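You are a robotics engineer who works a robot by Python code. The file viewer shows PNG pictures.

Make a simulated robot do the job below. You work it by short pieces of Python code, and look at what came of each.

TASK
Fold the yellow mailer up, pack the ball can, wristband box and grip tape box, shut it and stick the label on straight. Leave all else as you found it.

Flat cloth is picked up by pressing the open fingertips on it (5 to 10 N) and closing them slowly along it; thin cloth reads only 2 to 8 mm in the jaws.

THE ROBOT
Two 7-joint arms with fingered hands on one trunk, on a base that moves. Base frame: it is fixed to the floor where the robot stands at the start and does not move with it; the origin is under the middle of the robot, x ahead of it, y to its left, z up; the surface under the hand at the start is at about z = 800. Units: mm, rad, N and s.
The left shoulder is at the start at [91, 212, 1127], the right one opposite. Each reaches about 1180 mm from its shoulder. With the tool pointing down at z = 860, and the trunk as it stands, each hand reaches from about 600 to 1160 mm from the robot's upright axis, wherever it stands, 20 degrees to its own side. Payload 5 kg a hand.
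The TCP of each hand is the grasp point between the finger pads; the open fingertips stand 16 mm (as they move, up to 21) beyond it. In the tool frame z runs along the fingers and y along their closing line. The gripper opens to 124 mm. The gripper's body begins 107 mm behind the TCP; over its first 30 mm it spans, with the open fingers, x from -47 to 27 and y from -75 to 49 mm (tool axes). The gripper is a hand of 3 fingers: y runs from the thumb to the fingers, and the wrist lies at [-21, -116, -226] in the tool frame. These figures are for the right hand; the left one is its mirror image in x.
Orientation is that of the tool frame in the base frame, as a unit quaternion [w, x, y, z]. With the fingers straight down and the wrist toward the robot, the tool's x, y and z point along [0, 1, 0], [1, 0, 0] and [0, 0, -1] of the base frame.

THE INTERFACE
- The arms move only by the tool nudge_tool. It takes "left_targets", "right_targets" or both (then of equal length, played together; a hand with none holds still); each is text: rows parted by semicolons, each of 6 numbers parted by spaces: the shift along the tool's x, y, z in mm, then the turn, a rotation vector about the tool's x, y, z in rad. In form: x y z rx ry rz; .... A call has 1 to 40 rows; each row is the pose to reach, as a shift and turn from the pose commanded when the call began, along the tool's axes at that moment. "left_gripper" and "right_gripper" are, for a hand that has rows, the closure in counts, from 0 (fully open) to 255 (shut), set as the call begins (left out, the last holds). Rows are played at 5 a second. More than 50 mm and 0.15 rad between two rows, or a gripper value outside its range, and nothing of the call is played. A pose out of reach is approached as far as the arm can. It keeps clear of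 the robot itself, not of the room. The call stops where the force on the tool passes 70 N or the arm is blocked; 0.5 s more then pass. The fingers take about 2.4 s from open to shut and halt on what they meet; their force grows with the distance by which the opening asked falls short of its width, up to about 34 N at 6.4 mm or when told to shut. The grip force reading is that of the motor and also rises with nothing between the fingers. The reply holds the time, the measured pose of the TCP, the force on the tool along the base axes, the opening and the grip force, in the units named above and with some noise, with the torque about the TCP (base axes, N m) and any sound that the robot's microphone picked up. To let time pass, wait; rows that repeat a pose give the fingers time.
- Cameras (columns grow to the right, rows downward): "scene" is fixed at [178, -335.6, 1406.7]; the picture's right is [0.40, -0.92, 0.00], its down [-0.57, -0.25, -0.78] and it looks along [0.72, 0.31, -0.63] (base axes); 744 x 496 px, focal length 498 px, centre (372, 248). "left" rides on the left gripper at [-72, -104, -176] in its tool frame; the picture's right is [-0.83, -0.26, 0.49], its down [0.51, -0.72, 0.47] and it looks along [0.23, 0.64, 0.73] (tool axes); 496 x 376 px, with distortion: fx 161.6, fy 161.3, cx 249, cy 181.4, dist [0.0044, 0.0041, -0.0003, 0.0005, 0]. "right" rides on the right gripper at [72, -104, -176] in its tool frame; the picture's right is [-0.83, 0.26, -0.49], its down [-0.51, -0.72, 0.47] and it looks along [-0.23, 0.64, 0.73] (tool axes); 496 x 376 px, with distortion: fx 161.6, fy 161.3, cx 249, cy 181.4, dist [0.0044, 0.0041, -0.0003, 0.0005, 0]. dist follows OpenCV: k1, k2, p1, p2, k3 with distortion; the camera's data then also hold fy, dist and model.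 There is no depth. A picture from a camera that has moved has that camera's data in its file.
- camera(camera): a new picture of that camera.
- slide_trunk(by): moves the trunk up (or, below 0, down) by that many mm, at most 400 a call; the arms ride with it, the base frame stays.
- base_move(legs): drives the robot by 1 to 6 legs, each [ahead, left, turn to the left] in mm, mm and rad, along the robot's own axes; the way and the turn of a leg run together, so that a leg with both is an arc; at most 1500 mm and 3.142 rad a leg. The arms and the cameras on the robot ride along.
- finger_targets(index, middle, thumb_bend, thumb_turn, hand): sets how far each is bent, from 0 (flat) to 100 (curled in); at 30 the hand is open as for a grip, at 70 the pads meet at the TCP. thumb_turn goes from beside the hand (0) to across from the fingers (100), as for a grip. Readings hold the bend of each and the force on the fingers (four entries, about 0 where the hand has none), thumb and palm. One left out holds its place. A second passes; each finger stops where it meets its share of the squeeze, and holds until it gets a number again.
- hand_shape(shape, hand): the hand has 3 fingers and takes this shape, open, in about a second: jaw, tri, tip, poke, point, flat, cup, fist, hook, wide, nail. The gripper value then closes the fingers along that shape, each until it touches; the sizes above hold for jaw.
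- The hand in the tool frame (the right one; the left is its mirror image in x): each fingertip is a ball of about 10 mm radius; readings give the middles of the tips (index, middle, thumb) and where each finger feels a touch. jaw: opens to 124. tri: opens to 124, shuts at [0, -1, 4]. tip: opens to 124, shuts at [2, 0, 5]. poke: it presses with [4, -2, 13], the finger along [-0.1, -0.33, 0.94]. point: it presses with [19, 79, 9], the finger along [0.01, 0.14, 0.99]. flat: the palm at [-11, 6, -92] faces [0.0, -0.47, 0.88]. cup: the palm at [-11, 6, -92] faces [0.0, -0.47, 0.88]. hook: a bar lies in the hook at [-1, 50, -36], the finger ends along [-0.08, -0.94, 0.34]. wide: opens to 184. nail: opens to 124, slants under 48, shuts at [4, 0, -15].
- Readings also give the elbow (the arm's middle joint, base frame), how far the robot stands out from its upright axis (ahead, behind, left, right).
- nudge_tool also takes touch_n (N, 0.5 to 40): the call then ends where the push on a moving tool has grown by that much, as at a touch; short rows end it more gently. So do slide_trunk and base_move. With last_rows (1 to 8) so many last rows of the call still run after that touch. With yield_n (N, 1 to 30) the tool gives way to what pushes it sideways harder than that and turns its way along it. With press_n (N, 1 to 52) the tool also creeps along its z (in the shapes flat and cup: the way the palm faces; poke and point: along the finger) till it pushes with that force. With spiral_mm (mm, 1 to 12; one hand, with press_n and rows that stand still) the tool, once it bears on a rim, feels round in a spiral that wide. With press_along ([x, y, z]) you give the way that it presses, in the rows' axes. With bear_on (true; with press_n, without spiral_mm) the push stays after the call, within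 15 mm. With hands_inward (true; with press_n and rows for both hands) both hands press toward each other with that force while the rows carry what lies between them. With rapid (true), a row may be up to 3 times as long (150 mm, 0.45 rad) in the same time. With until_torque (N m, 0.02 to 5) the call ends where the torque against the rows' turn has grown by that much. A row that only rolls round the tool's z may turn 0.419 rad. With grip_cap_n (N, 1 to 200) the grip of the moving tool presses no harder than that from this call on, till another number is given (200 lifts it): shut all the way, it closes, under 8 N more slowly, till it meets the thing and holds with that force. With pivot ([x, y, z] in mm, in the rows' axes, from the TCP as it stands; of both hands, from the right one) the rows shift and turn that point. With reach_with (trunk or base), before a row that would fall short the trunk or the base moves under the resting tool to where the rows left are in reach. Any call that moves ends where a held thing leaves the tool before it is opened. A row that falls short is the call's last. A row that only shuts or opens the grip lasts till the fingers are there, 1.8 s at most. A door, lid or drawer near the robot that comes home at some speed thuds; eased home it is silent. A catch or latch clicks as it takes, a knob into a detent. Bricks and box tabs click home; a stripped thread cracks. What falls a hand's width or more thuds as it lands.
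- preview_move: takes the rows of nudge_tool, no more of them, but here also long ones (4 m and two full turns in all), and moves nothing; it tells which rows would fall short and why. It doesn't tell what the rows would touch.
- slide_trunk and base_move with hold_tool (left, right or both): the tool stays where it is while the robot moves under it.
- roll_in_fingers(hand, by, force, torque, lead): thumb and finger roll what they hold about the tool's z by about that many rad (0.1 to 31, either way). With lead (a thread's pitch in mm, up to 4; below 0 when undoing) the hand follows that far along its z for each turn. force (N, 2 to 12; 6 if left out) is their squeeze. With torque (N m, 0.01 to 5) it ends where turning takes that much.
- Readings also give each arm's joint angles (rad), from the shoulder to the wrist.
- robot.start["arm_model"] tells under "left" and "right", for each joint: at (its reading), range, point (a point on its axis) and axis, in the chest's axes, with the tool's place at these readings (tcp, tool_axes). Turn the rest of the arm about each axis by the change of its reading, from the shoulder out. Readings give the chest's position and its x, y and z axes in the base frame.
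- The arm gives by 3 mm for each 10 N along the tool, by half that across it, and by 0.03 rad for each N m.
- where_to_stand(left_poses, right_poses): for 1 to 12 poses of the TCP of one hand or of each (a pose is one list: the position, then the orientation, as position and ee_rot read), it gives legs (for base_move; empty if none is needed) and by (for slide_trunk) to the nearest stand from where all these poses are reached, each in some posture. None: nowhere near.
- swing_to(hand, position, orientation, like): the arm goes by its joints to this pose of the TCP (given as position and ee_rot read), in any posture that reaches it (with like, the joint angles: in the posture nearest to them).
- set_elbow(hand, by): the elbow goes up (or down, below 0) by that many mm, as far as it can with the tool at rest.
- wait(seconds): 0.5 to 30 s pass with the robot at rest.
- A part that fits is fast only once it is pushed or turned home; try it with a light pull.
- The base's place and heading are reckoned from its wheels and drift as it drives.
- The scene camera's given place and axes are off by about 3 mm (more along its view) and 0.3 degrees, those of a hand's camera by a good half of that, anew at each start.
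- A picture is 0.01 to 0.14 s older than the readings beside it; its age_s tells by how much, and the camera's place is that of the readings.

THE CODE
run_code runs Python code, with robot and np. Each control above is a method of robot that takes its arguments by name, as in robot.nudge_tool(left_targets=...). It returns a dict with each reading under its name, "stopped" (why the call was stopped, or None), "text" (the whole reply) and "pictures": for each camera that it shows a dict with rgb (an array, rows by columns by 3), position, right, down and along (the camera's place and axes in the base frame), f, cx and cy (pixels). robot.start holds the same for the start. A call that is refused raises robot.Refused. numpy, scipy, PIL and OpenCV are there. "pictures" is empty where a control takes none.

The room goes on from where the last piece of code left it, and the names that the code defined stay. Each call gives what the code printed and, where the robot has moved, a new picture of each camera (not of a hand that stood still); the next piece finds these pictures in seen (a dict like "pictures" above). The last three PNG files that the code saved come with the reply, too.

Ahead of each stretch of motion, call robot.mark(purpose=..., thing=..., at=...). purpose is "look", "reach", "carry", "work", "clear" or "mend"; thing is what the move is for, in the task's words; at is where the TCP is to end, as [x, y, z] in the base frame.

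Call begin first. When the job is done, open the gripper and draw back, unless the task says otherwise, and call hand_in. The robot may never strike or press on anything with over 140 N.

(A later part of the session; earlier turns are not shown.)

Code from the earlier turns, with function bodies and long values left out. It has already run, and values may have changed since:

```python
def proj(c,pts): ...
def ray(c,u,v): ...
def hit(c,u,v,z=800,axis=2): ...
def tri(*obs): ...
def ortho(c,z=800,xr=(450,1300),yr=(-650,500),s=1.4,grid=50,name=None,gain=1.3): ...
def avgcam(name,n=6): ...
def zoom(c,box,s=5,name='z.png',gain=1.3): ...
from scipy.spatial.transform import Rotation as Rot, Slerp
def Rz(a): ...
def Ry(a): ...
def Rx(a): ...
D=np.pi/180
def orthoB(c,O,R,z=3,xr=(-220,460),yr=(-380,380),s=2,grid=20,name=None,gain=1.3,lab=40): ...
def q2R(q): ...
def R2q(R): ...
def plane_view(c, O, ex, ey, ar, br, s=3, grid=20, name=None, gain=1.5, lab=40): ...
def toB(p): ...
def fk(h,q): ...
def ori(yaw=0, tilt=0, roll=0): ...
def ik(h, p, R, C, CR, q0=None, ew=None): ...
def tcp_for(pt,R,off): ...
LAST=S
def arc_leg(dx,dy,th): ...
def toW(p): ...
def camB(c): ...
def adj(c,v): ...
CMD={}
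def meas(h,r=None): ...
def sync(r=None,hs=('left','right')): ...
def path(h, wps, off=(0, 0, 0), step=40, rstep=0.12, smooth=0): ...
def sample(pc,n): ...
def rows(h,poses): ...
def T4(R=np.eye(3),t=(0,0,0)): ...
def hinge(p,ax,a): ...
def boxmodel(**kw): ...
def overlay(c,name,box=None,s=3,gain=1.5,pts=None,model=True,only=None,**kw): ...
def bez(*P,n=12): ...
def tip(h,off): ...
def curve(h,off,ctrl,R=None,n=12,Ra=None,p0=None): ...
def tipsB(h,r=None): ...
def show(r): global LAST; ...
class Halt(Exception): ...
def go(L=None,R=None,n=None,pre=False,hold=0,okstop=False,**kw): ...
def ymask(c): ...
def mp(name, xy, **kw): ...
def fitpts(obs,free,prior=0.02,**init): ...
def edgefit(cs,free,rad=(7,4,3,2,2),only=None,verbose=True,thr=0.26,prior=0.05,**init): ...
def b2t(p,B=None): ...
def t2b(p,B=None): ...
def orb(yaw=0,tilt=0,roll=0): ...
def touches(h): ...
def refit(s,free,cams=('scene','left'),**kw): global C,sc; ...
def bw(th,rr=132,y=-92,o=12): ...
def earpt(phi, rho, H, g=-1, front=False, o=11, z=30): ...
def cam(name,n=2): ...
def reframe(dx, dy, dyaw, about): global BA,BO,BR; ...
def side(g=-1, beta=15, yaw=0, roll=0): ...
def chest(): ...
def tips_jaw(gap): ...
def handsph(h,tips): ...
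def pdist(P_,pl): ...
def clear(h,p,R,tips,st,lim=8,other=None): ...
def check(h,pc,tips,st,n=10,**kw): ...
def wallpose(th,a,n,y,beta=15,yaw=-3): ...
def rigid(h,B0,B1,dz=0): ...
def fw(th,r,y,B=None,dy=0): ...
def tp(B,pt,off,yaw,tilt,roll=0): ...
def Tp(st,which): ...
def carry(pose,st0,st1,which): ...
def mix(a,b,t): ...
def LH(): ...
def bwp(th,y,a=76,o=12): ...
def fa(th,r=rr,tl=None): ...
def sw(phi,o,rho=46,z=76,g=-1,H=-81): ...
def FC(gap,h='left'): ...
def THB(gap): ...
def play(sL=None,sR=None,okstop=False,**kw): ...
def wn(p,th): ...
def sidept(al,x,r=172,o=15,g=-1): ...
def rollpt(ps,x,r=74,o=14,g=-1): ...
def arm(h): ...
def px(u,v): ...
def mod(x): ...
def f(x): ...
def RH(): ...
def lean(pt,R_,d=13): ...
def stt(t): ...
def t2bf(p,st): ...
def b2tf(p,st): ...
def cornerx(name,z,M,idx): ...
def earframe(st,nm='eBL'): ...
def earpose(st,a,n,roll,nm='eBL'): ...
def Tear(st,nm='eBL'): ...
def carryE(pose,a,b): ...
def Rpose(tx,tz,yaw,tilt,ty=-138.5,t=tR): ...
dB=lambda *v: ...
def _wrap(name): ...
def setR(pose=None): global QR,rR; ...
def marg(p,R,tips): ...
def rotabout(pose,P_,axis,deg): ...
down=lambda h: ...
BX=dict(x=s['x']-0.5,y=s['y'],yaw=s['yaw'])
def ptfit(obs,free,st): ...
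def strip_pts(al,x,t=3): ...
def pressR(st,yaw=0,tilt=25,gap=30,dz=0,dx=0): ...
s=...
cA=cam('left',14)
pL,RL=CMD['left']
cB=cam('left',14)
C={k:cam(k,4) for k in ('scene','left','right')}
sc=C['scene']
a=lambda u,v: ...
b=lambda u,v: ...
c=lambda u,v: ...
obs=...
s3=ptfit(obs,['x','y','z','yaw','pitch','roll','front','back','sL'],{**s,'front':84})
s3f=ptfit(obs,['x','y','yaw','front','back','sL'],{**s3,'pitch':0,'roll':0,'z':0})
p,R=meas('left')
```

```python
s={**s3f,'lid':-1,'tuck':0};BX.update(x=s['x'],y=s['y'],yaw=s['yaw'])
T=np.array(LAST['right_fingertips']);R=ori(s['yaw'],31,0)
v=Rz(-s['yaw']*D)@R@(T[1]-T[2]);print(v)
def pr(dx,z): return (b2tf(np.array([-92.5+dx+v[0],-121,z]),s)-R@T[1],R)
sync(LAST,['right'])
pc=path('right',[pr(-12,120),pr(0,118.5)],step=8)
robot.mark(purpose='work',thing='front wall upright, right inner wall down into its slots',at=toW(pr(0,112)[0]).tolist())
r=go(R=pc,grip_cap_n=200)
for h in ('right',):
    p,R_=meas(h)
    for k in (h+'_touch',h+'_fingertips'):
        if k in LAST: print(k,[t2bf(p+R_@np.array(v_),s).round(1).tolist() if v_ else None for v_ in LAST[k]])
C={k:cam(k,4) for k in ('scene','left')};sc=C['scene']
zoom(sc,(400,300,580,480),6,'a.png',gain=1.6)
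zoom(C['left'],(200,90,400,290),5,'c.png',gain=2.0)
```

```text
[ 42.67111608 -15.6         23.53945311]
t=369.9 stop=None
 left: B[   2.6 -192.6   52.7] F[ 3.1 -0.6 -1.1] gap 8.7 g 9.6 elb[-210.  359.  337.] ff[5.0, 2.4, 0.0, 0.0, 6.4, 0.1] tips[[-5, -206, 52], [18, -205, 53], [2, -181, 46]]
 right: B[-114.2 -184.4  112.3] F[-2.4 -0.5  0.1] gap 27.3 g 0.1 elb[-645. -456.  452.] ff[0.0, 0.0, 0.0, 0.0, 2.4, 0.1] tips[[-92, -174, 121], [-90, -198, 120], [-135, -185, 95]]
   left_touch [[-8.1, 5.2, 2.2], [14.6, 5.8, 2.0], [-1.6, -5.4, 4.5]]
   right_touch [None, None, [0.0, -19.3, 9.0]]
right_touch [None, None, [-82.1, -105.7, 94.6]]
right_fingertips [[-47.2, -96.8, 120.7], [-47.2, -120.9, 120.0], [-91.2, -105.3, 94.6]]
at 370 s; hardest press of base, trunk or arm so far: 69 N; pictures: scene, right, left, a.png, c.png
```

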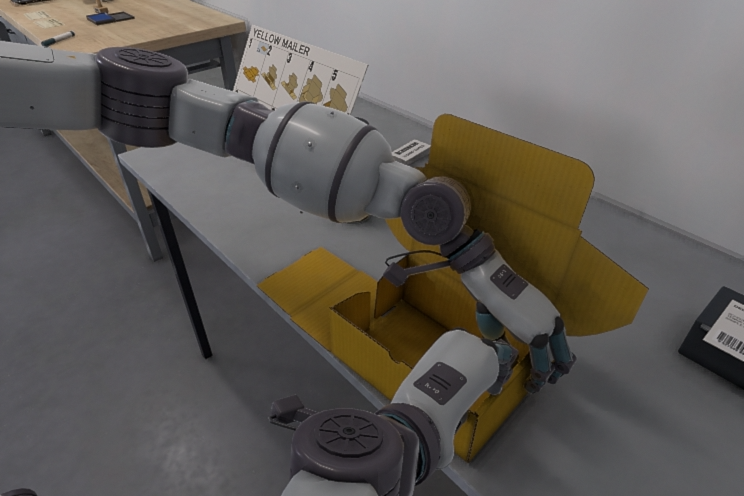

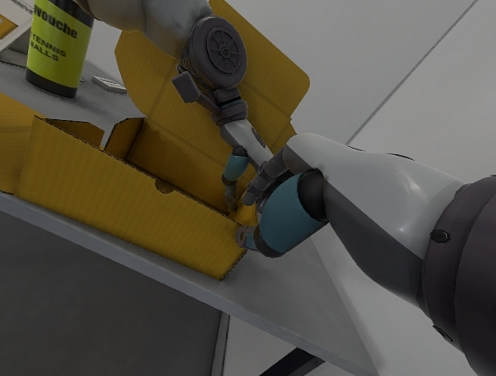

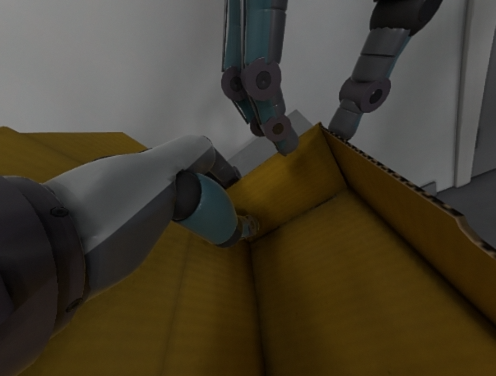

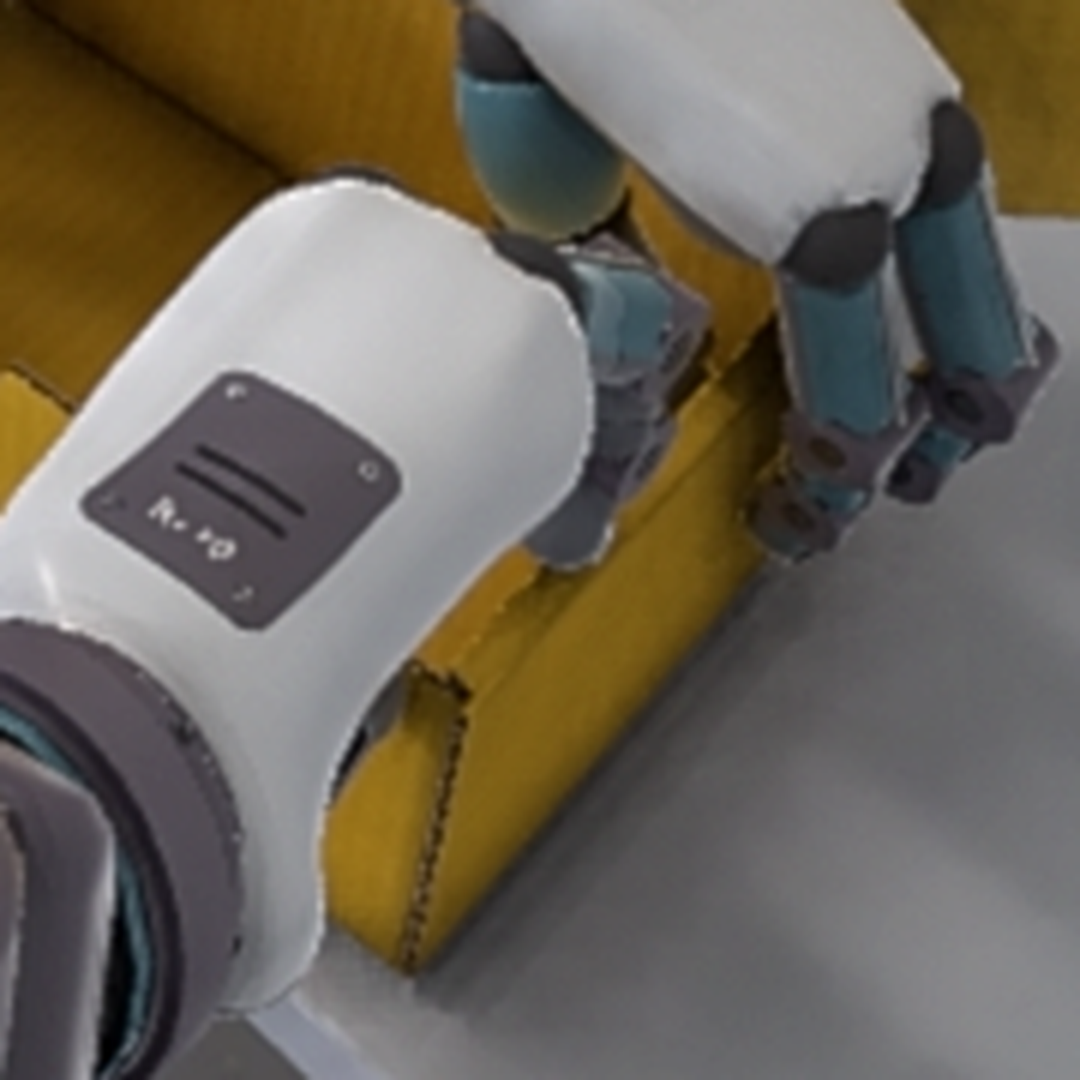

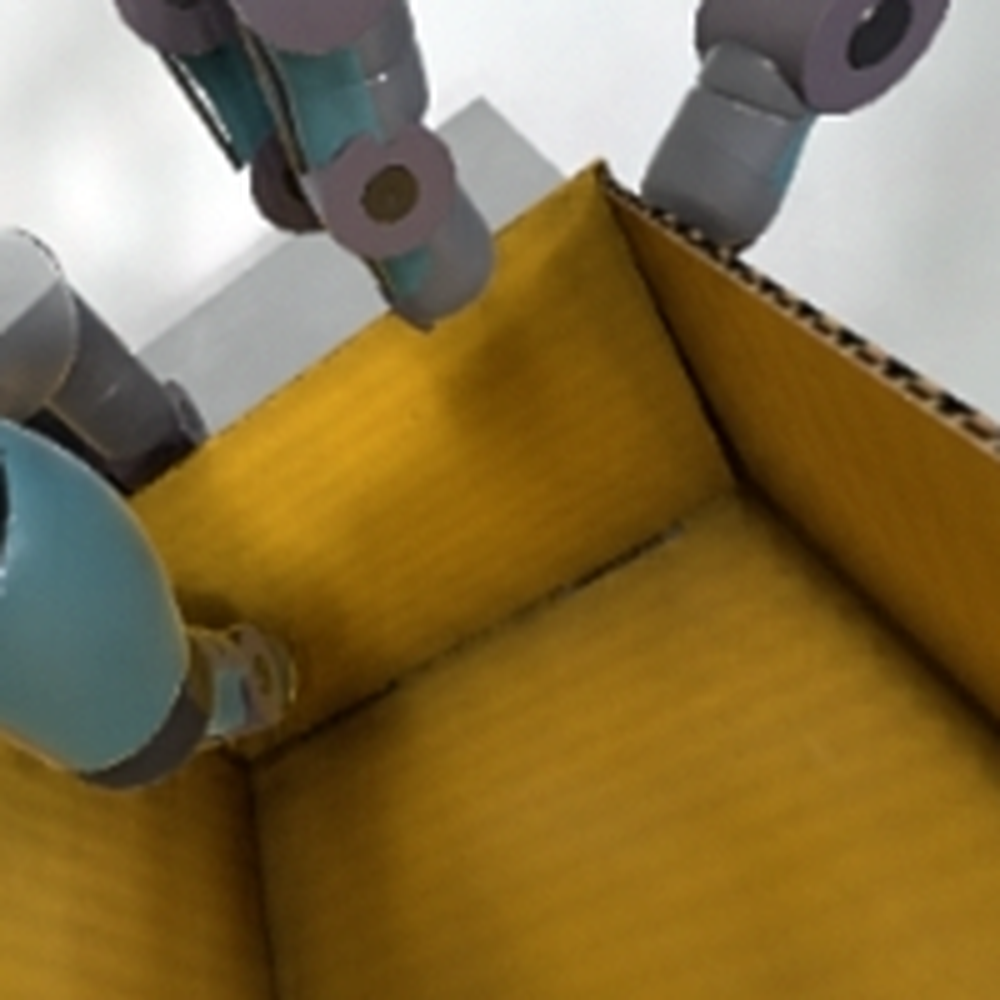

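```python
sync(LAST,['right']);pR,RR=CMD['right'];tg=pR+np.array([-1.5,0.7,0])
r=play(sR=[(tg,RR)]*8,press_n=25,press_along=down('right'))
def tb(h,st=None):
    p,R_=meas(h)
    for k in (h+'_touch',h+'_fingertips'):
        if k in LAST: print(k,[t2bf(p+R_@np.array(v_),st or s).round(1).tolist() if v_ else None for v_ in LAST[k]])
tb('right');tb('left')
C={k:cam(k,6) for k in ('scene','left')};sc=C['scene']
zoom(sc,(400,300,580,480),6,'a.png',gain=1.6)
zoom(C['left'],(200,90,400,290),5,'c.png',gain=2.0)
zoom(C['left'],(285,175,365,230),16,'b.png',gain=2.4)
```

```text
t=372.0 stop=None
 left: B[   1.9 -192.8   52.3] F[ 5.4 -2.1 -3.3] gap 8.4 g 9.7 elb[-211.  358.  335.] ff[5.6, 3.4, 0.0, 0.0, 5.6, 0.1] tips[[-5, -207, 52], [18, -206, 54], [1, -181, 46]]
 right: B[-116.  -182.6  105.5] F[-7.6 -0.4 25.3] gap 27.1 g 0.1 elb[-648. -454.  435.] ff[0.0, 25.1, 0.0, 0.0, 2.0, 0.0] tips[[-94, -172, 114], [-91, -197, 114], [-136, -184, 89]]
   left_mean force [3.14, -3.97, -2.56]
   left_touch [[-7.4, 5.3, 3.1], [15.1, 6.1, 1.5], [0.5, -5.7, 5.3]]
   right_mean force [-5.11, 2.24, 18.76]
   right_touch [None, [-15.7, 21.9, 15.0], [0.0, -17.8, 7.7]]
  off by right [-0.3  1.1 -6.8]
right_touch [None, [-45.4, -119.4, 105.0], [-82.7, -104.0, 89.4]]
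right_fingertips [[-49.1, -94.8, 114.5], [-47.6, -119.7, 114.1], [-91.9, -104.2, 88.6]]
left_touch [[38.1, -127.1, 50.0], [60.4, -127.1, 53.8], [46.2, -116.9, 45.8]]
left_fingertips [[37.4, -134.9, 51.6], [60.5, -135.2, 53.8], [45.2, -109.1, 45.9]]
at 372 s; hardest press of base, trunk or arm so far: 69 N; pictures: scene, right, a.png, c.png, b.png
```

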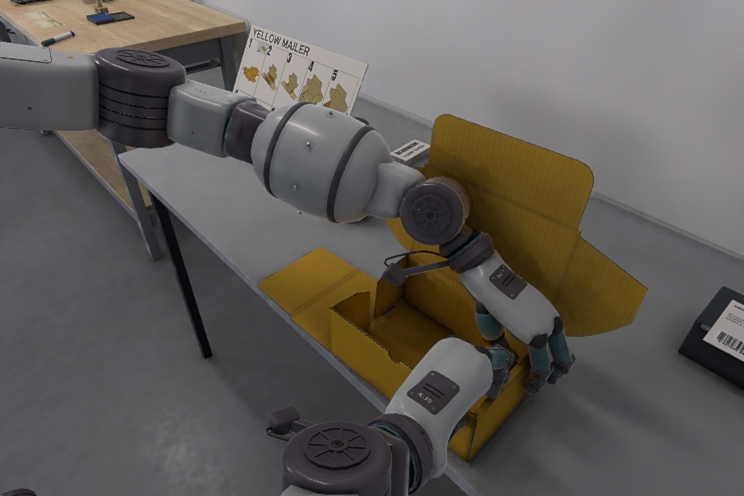

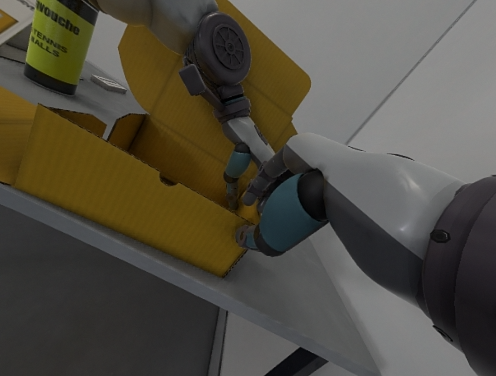

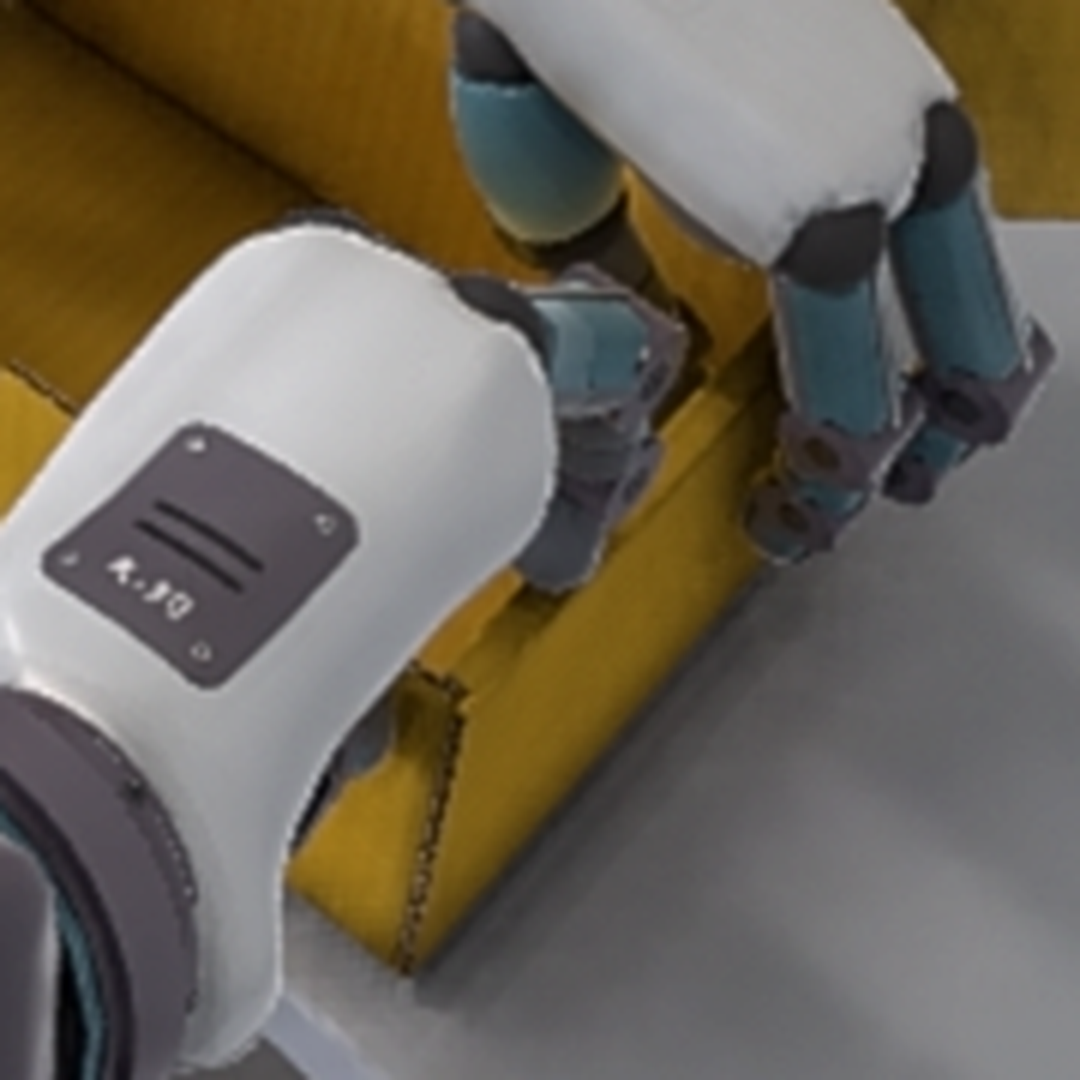

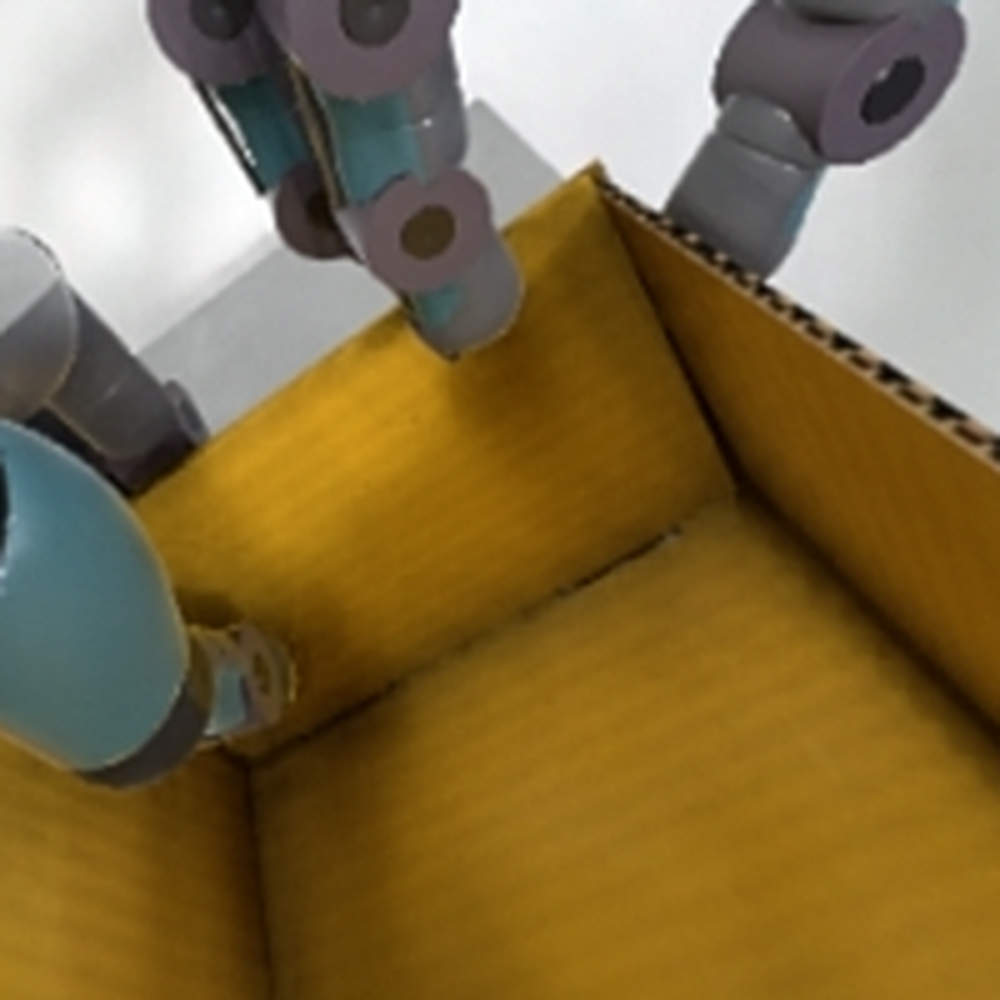

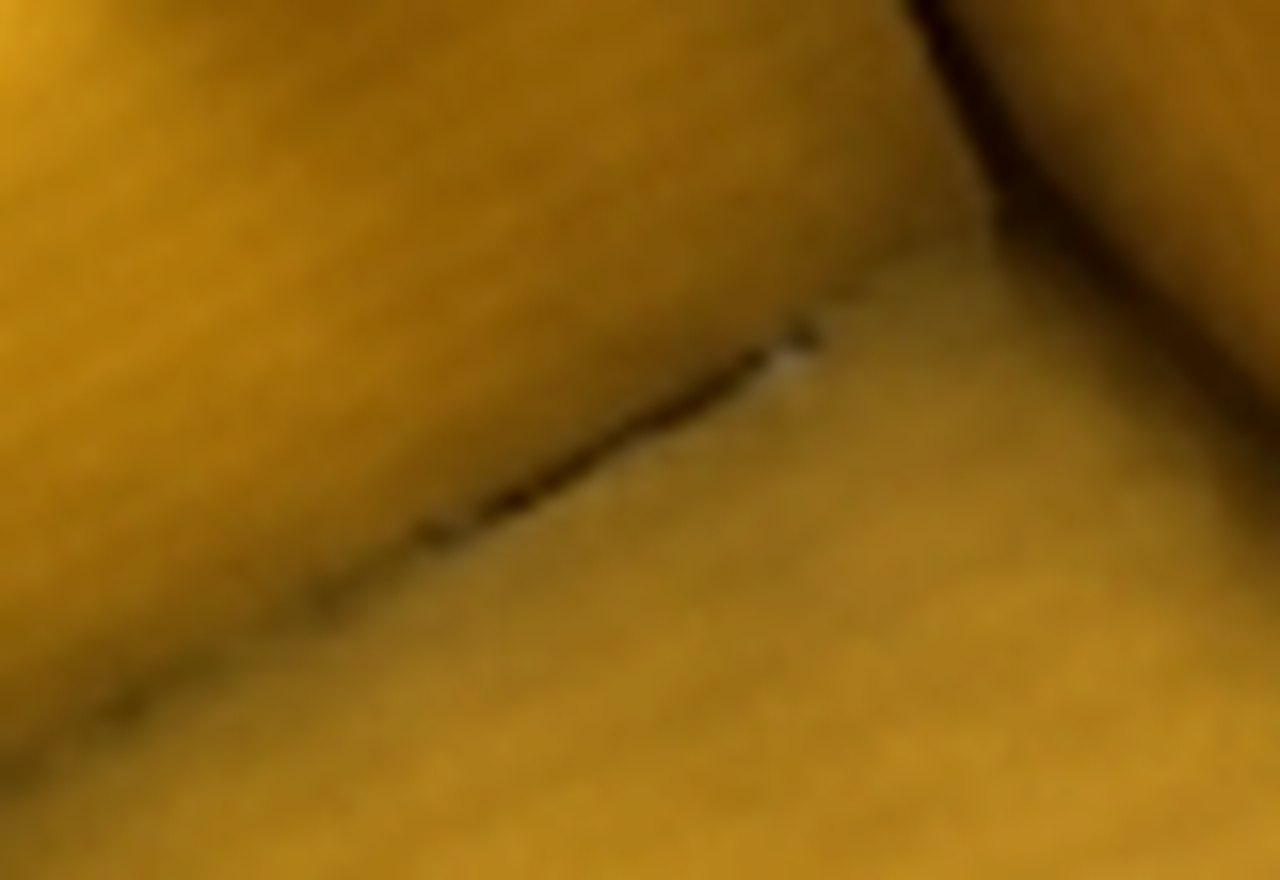

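```python
sync(LAST,['left']);pL,RL=CMD['left']
robot.mark(purpose='clear',thing='right double wall',at=toW(pL).tolist())
r=play(sL=[(pL+np.array([0,0.5,0]),RL)]*2,left_gripper=222)
tb('right');tb('left')
C={k:cam(k,6) for k in ('scene','left')};sc=C['scene']
zoom(C['left'],(200,90,400,290),5,'c.png',gain=2.0)
zoom(C['left'],(285,175,365,230),16,'b.png',gain=2.4)
```

```text
t=374.2 stop=None
 left: B[   3.1 -191.6   53.1] F[ 1.  -0.7 -0.3] gap 24.0 g 0.0 elb[-211.  358.  334.] ff[0.1, 0.1, 0.1, 0.1, 0.0, 0.0] tips[[-3, -214, 53], [20, -212, 56], [2, -171, 45]]
 right: B[-116.  -182.5  105.8] F[-6.5 -0.7 24.9] gap 27.9 g 0.1 elb[-648. -454.  435.] ff[0.1, 24.9, 0.1, 0.0, 2.6, 0.0] tips[[-94, -172, 115], [-91, -197, 114], [-135, -184, 90]]
   right_touch [None, [-15.7, 22.5, 16.4], [0.0, -17.8, 9.4]]
right_touch [None, [-44.1, -119.3, 104.6], [-81.7, -103.9, 88.2]]
right_fingertips [[-49.0, -94.6, 114.8], [-47.6, -119.6, 114.4], [-90.5, -104.4, 89.6]]
left_fingertips [[39.2, -141.9, 53.0], [62.2, -141.2, 55.6], [46.8, -99.4, 45.0]]
at 374 s; hardest press of base, trunk or arm so far: 69 N; pictures: scene, left, c.png, b.png
```

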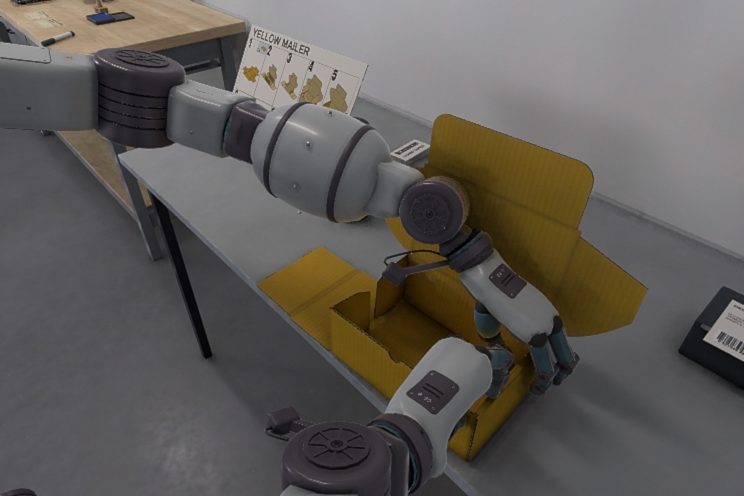

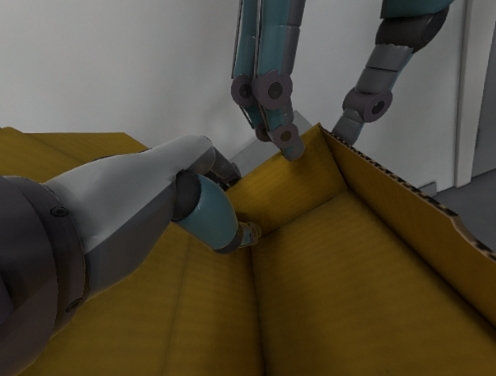

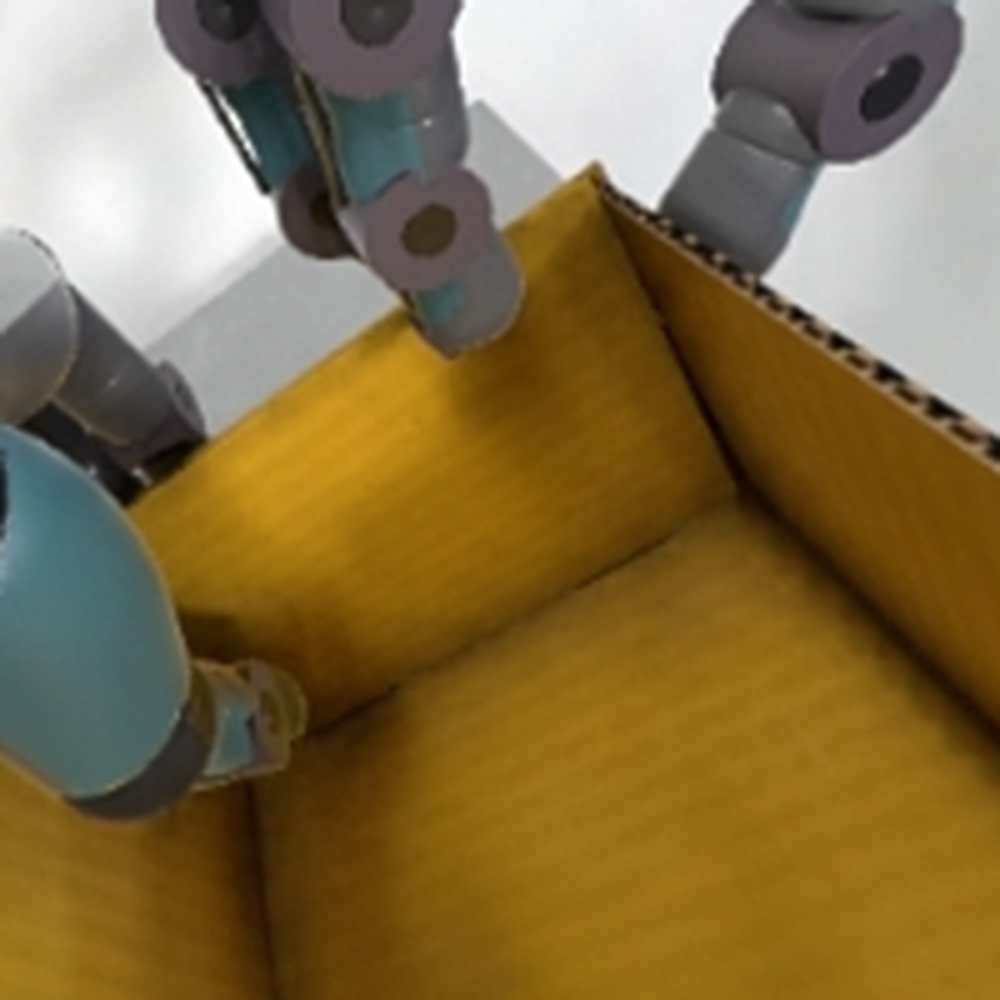

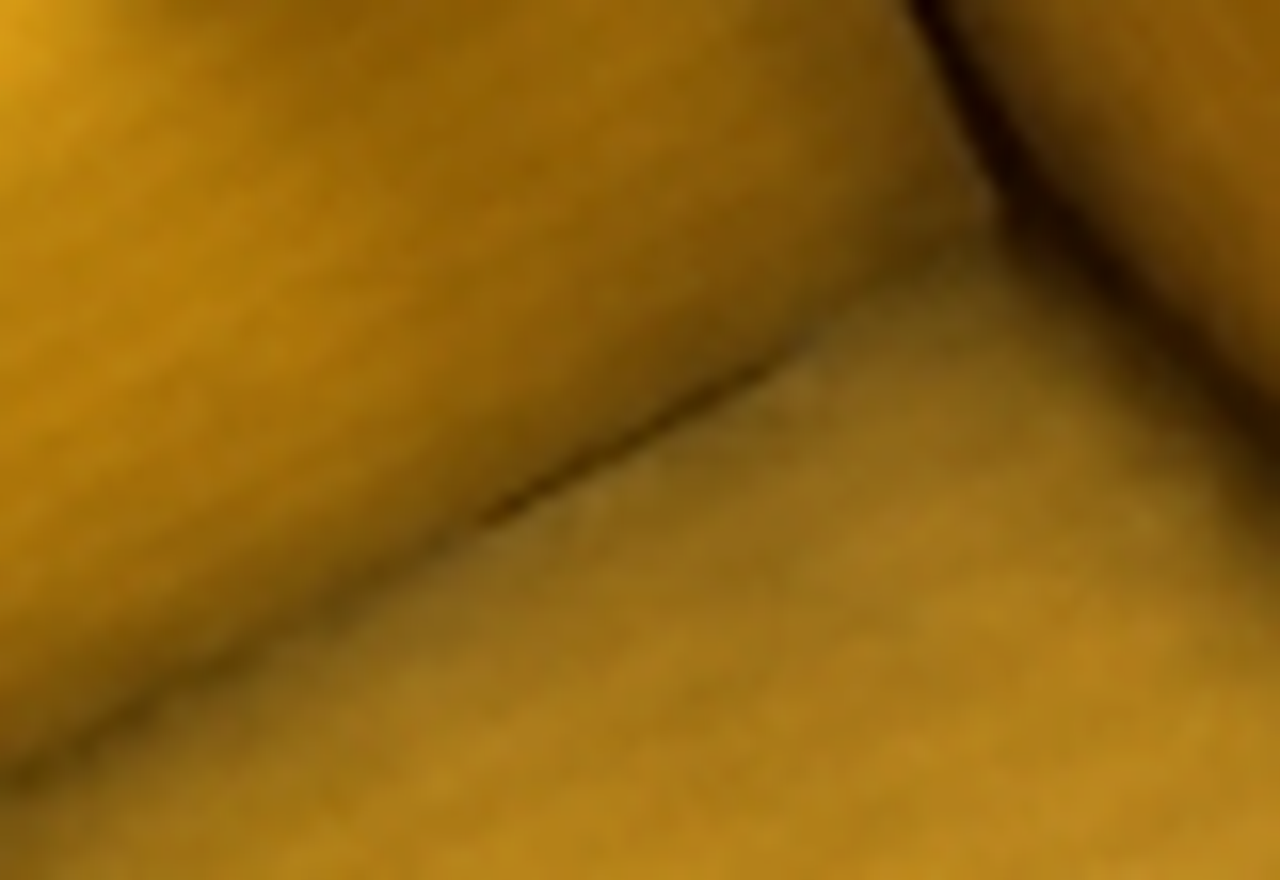

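```python
s=refit({**s,'front':90.5,'back':84,'eBL':96,'eFL':96,'y':s['y']+1},['x','y','yaw','back','lid','tuck','eBL','eFL','sL','iL','dL','dR'],cams=('scene','right'))
overlay(sc,'a.png',(220,90,660,480),3,**s)
overlay(C['right'],'b.png',(0,0,330,300),4,**s)
su={**s,'back':90}
for a_,n_,ro in ((66,49,9),(60,55,12),(58,60,14),(56,62,16)):
    p,R=earpose(s,a_,n_,ro);p2,R2=carryE((p,R),s,su)
    print(a_,n_,ro,t2bf(p,s).round(),clear('left',p,R,tips_jaw(24),s,lim=12,other=RH()),clear('left',p2,R2,tips_jaw(2),su,lim=12,other=RH()))
```

```text
{'x': -52.6, 'y': -75.4, 'yaw': 3.2, 'back': 82.6, 'lid': 3.7, 'tuck': -12.6, 'eBL': 93.2, 'eFL': 93.6, 'sL': 3.2, 'iL': -1.1, 'dL': -0.0, 'dR': -16.9} n [134, 104] med 0.45
66 49 9 [ 41. 123.  74.] ['eBL:idxT 10'] ['eBL:idxT -1']
60 55 12 [ 34. 123.  69.] ['eBL:idxT 10'] ['eBL:midT -1']
58 60 14 [ 29. 123.  67.] ['eBL:idxT 10'] ['eFL:idxT 10', 'eBL:midT -0']
56 62 16 [ 27. 123.  66.] ['eBL:idxT 10'] ['eFL:idxT 9', 'eBL:idxT -1']
at 374 s; hardest press of base, trunk or arm so far: 69 N; pictures: a.png, b.png
```

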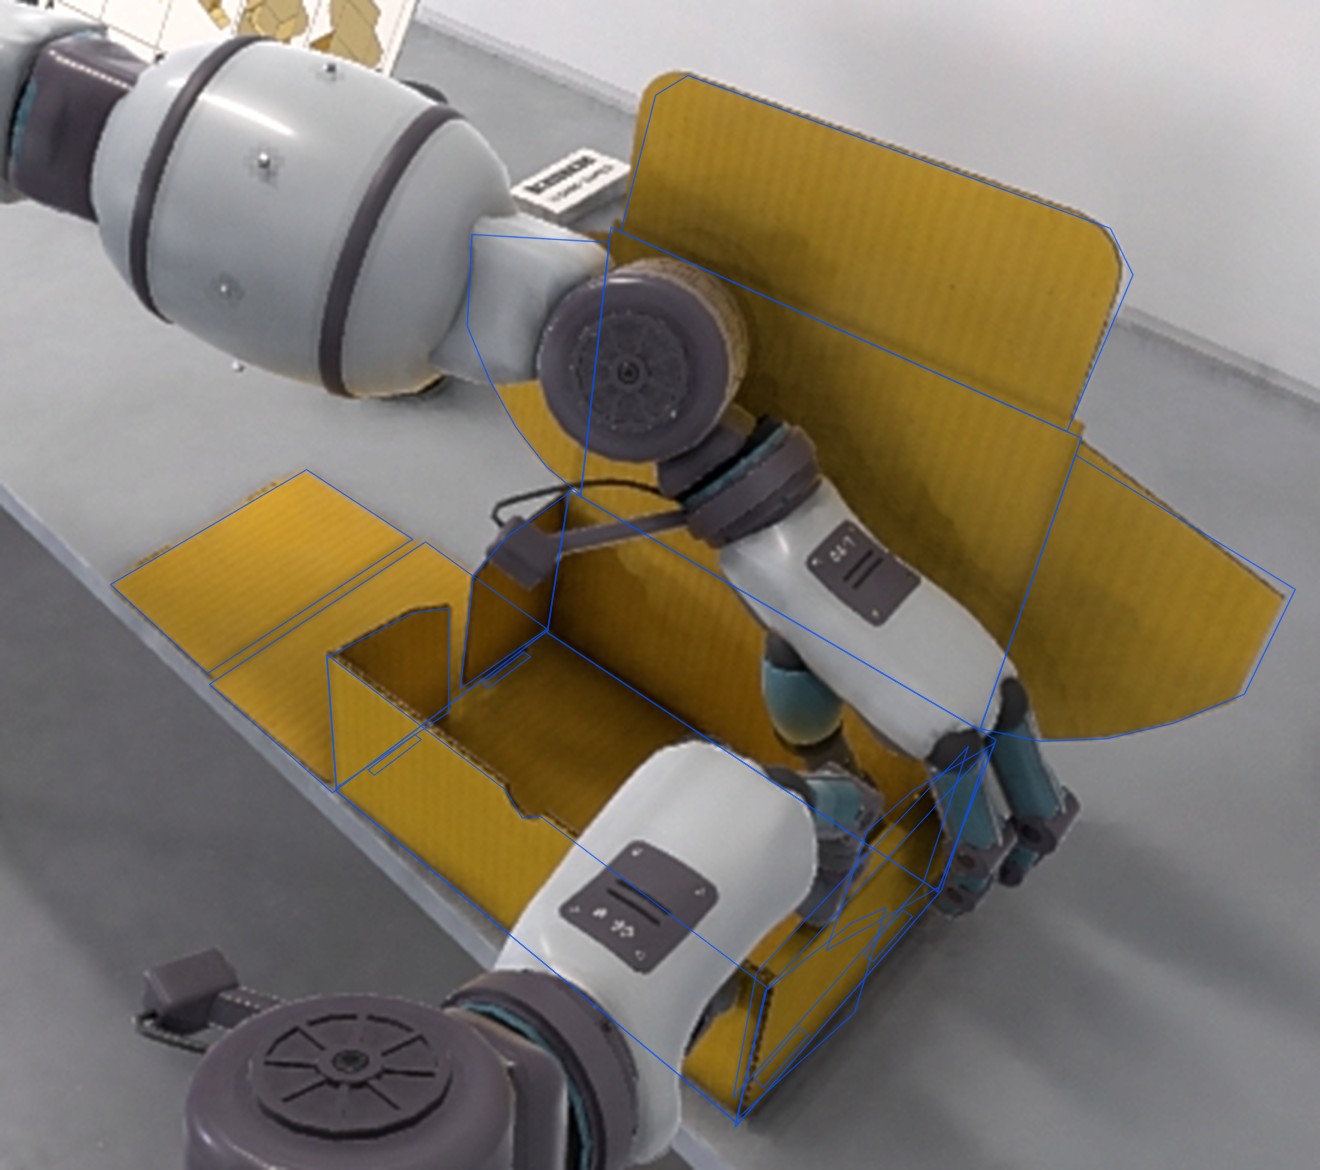

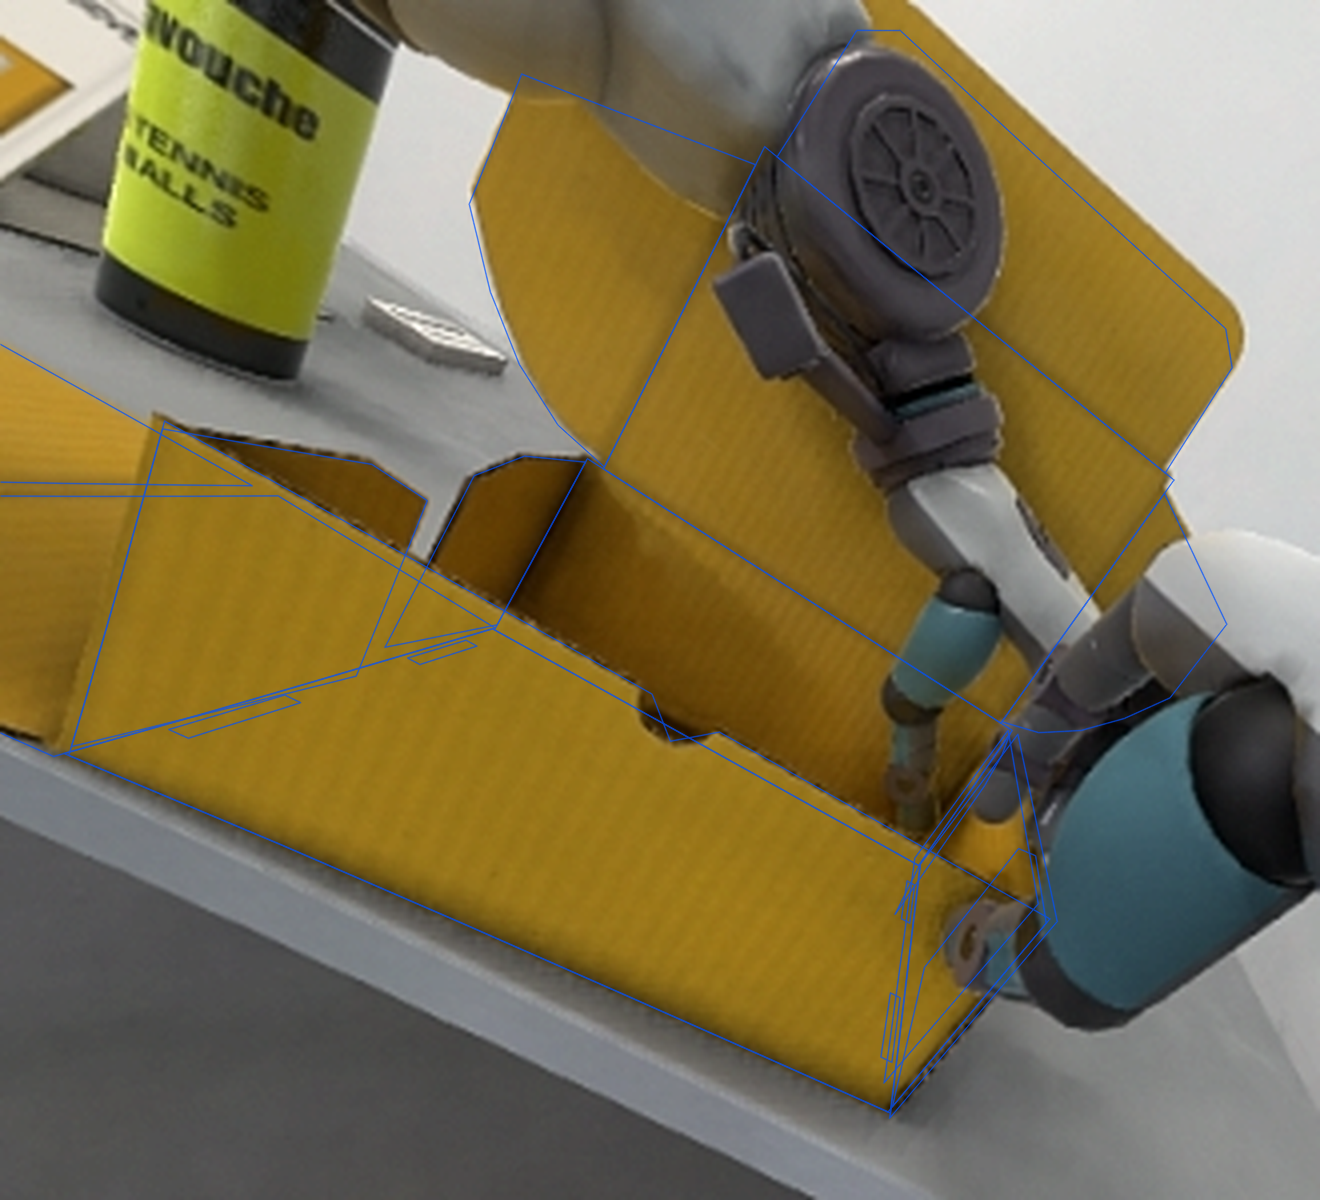

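```python
s.update(x=-51.5,y=-74.6,yaw=3.3,back=83.2,lid=0,tuck=0,dR=-2,iL=2,sL=1)
sync(LAST,['left']);pL,RL=CMD['left']
pe,Re=earpose(s,66,49,9)
up=np.array([0,0,1.]);bx=Rz(s['yaw']*D)
Rm=Slerp([0,1],Rot.from_matrix(np.array([RL,Re])))([0.3,0.8]).as_matrix()
w=[(pL+up*62+bx@[-2,0,0],RL)]+curve('left',(0,0,0),[pL+up*92+bx@[-6,4,0],pe+up*75+bx@[-12,-10,0],pe+up*48+bx@[-6,0,0]],R=Re,n=10,p0=pL+up*62+bx@[-2,0,0])+[(pe,Re)]
pc=path('left',w,step=36)
n=int(np.ceil(pc[1][-1]));print(n)
for i,q in enumerate(sample(pc,30)):
    o=clear('left',*q,tips_jaw(26),s,lim=7,other=RH())
    if o: print(i,t2bf(q[0],s).round(),o)
go(L=pc,pre=True)
```

```text
11
0 [  47. -120.   65.] ['lid:wrist -0', 'tuck:wrist 1', 'eBR:thT 6', 'sR:idxK 4']
1 [  47. -120.   77.] ['lid:wrist 2', 'tuck:wrist 2', 'eBR:thT 6', 'sR:midT 5']
2 [  47. -120.   89.] ['lid:wrist 5', 'tuck:wrist 4', 'eBR:thT 6', 'sR:midT 5']
3 [  46. -120.  101.] ['tuck:wrist 5', 'eBR:thT 5', 'sR:midT 5']
4 [  46. -120.  114.] ['eBR:thT 5']
11 every row is in reach
at 374 s; hardest press of base, trunk or arm so far: 69 N; pictures: scene
```

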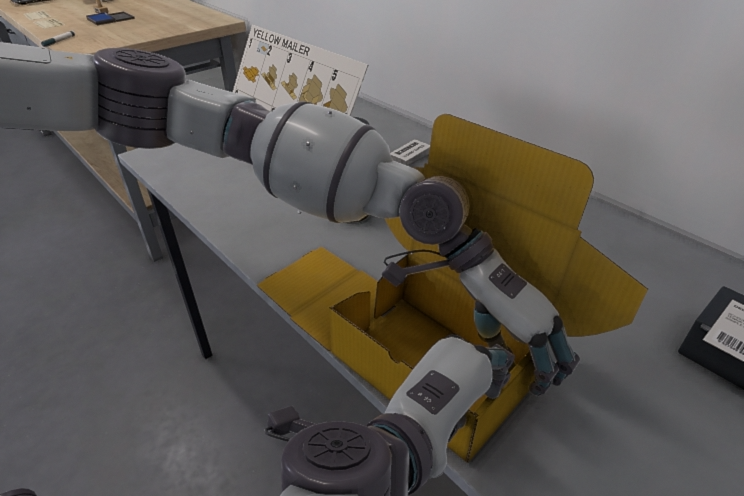

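```python
q1=pL+up*62+bx@[-8,0,0]
w=[(pL+up*15+bx@[-7,0,0],RL),(q1,RL)]+curve('left',(0,0,0),[pL+up*92+bx@[-10,4,0],pe+up*75+bx@[-12,-10,0],pe+up*48+bx@[-6,0,0]],R=Re,n=10,p0=q1)+[(pe,Re)]
pc=path('left',w,step=34)
for i,q in enumerate(sample(pc,30)):
    o=clear('left',*q,tips_jaw(26),s,lim=4,other=RH())
    if o: print(i,t2bf(q[0],s).round(),o)
robot.mark(purpose='reach',thing='left back ear of the mailer',at=toW(pe).tolist())
r=go(L=pc,left_gripper=212)
tb('left');tb('right')
C={k:cam(k,3) for k in ('scene','left','right')};sc=C['scene']
overlay(sc,'a.png',(220,90,660,480),3,**s)
overlay(C['left'],'b.png',None,2.5,**s)
```

```text
0 [  43. -120.   64.] ['sR:idxK 4']
4 [  40. -120.  112.] ['eBR:thT 4']
t=376.9 stop=None
 left: B[-19.2  51.8  73.8] F[ 0.1 -0.2  0.4] gap 30.6 g 0.2 elb[-195.  559.  427.] ff[0.0, 0.0, 0.0, 0.1, 0.0, 0.0] tips[[-23, 26, 67], [-1, 29, 71], [-22, 78, 71]]
 right: B[-115.7 -182.9  105.5] F[-2.8 -0.9 24.2] gap 29.7 g 0.1 elb[-648. -454.  435.] ff[0.1, 24.1, 0.0, 0.0, 2.0, 0.1] tips[[-93, -173, 114], [-91, -196, 114], [-136, -184, 89]]
   right_touch [None, [-15.8, 22.0, 15.7], [0.2, -17.7, 8.4]]
left_fingertips [[34.4, 98.5, 67.3], [55.9, 100.3, 70.9], [38.3, 150.7, 70.8]]
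right_touch [None, [-43.3, -120.2, 104.6], [-80.6, -104.5, 88.8]]
right_fingertips [[-47.5, -95.4, 114.5], [-46.7, -119.0, 114.2], [-90.3, -104.1, 88.5]]
at 377 s; hardest press of base, trunk or arm so far: 69 N; pictures: scene, left, a.png, b.png
```

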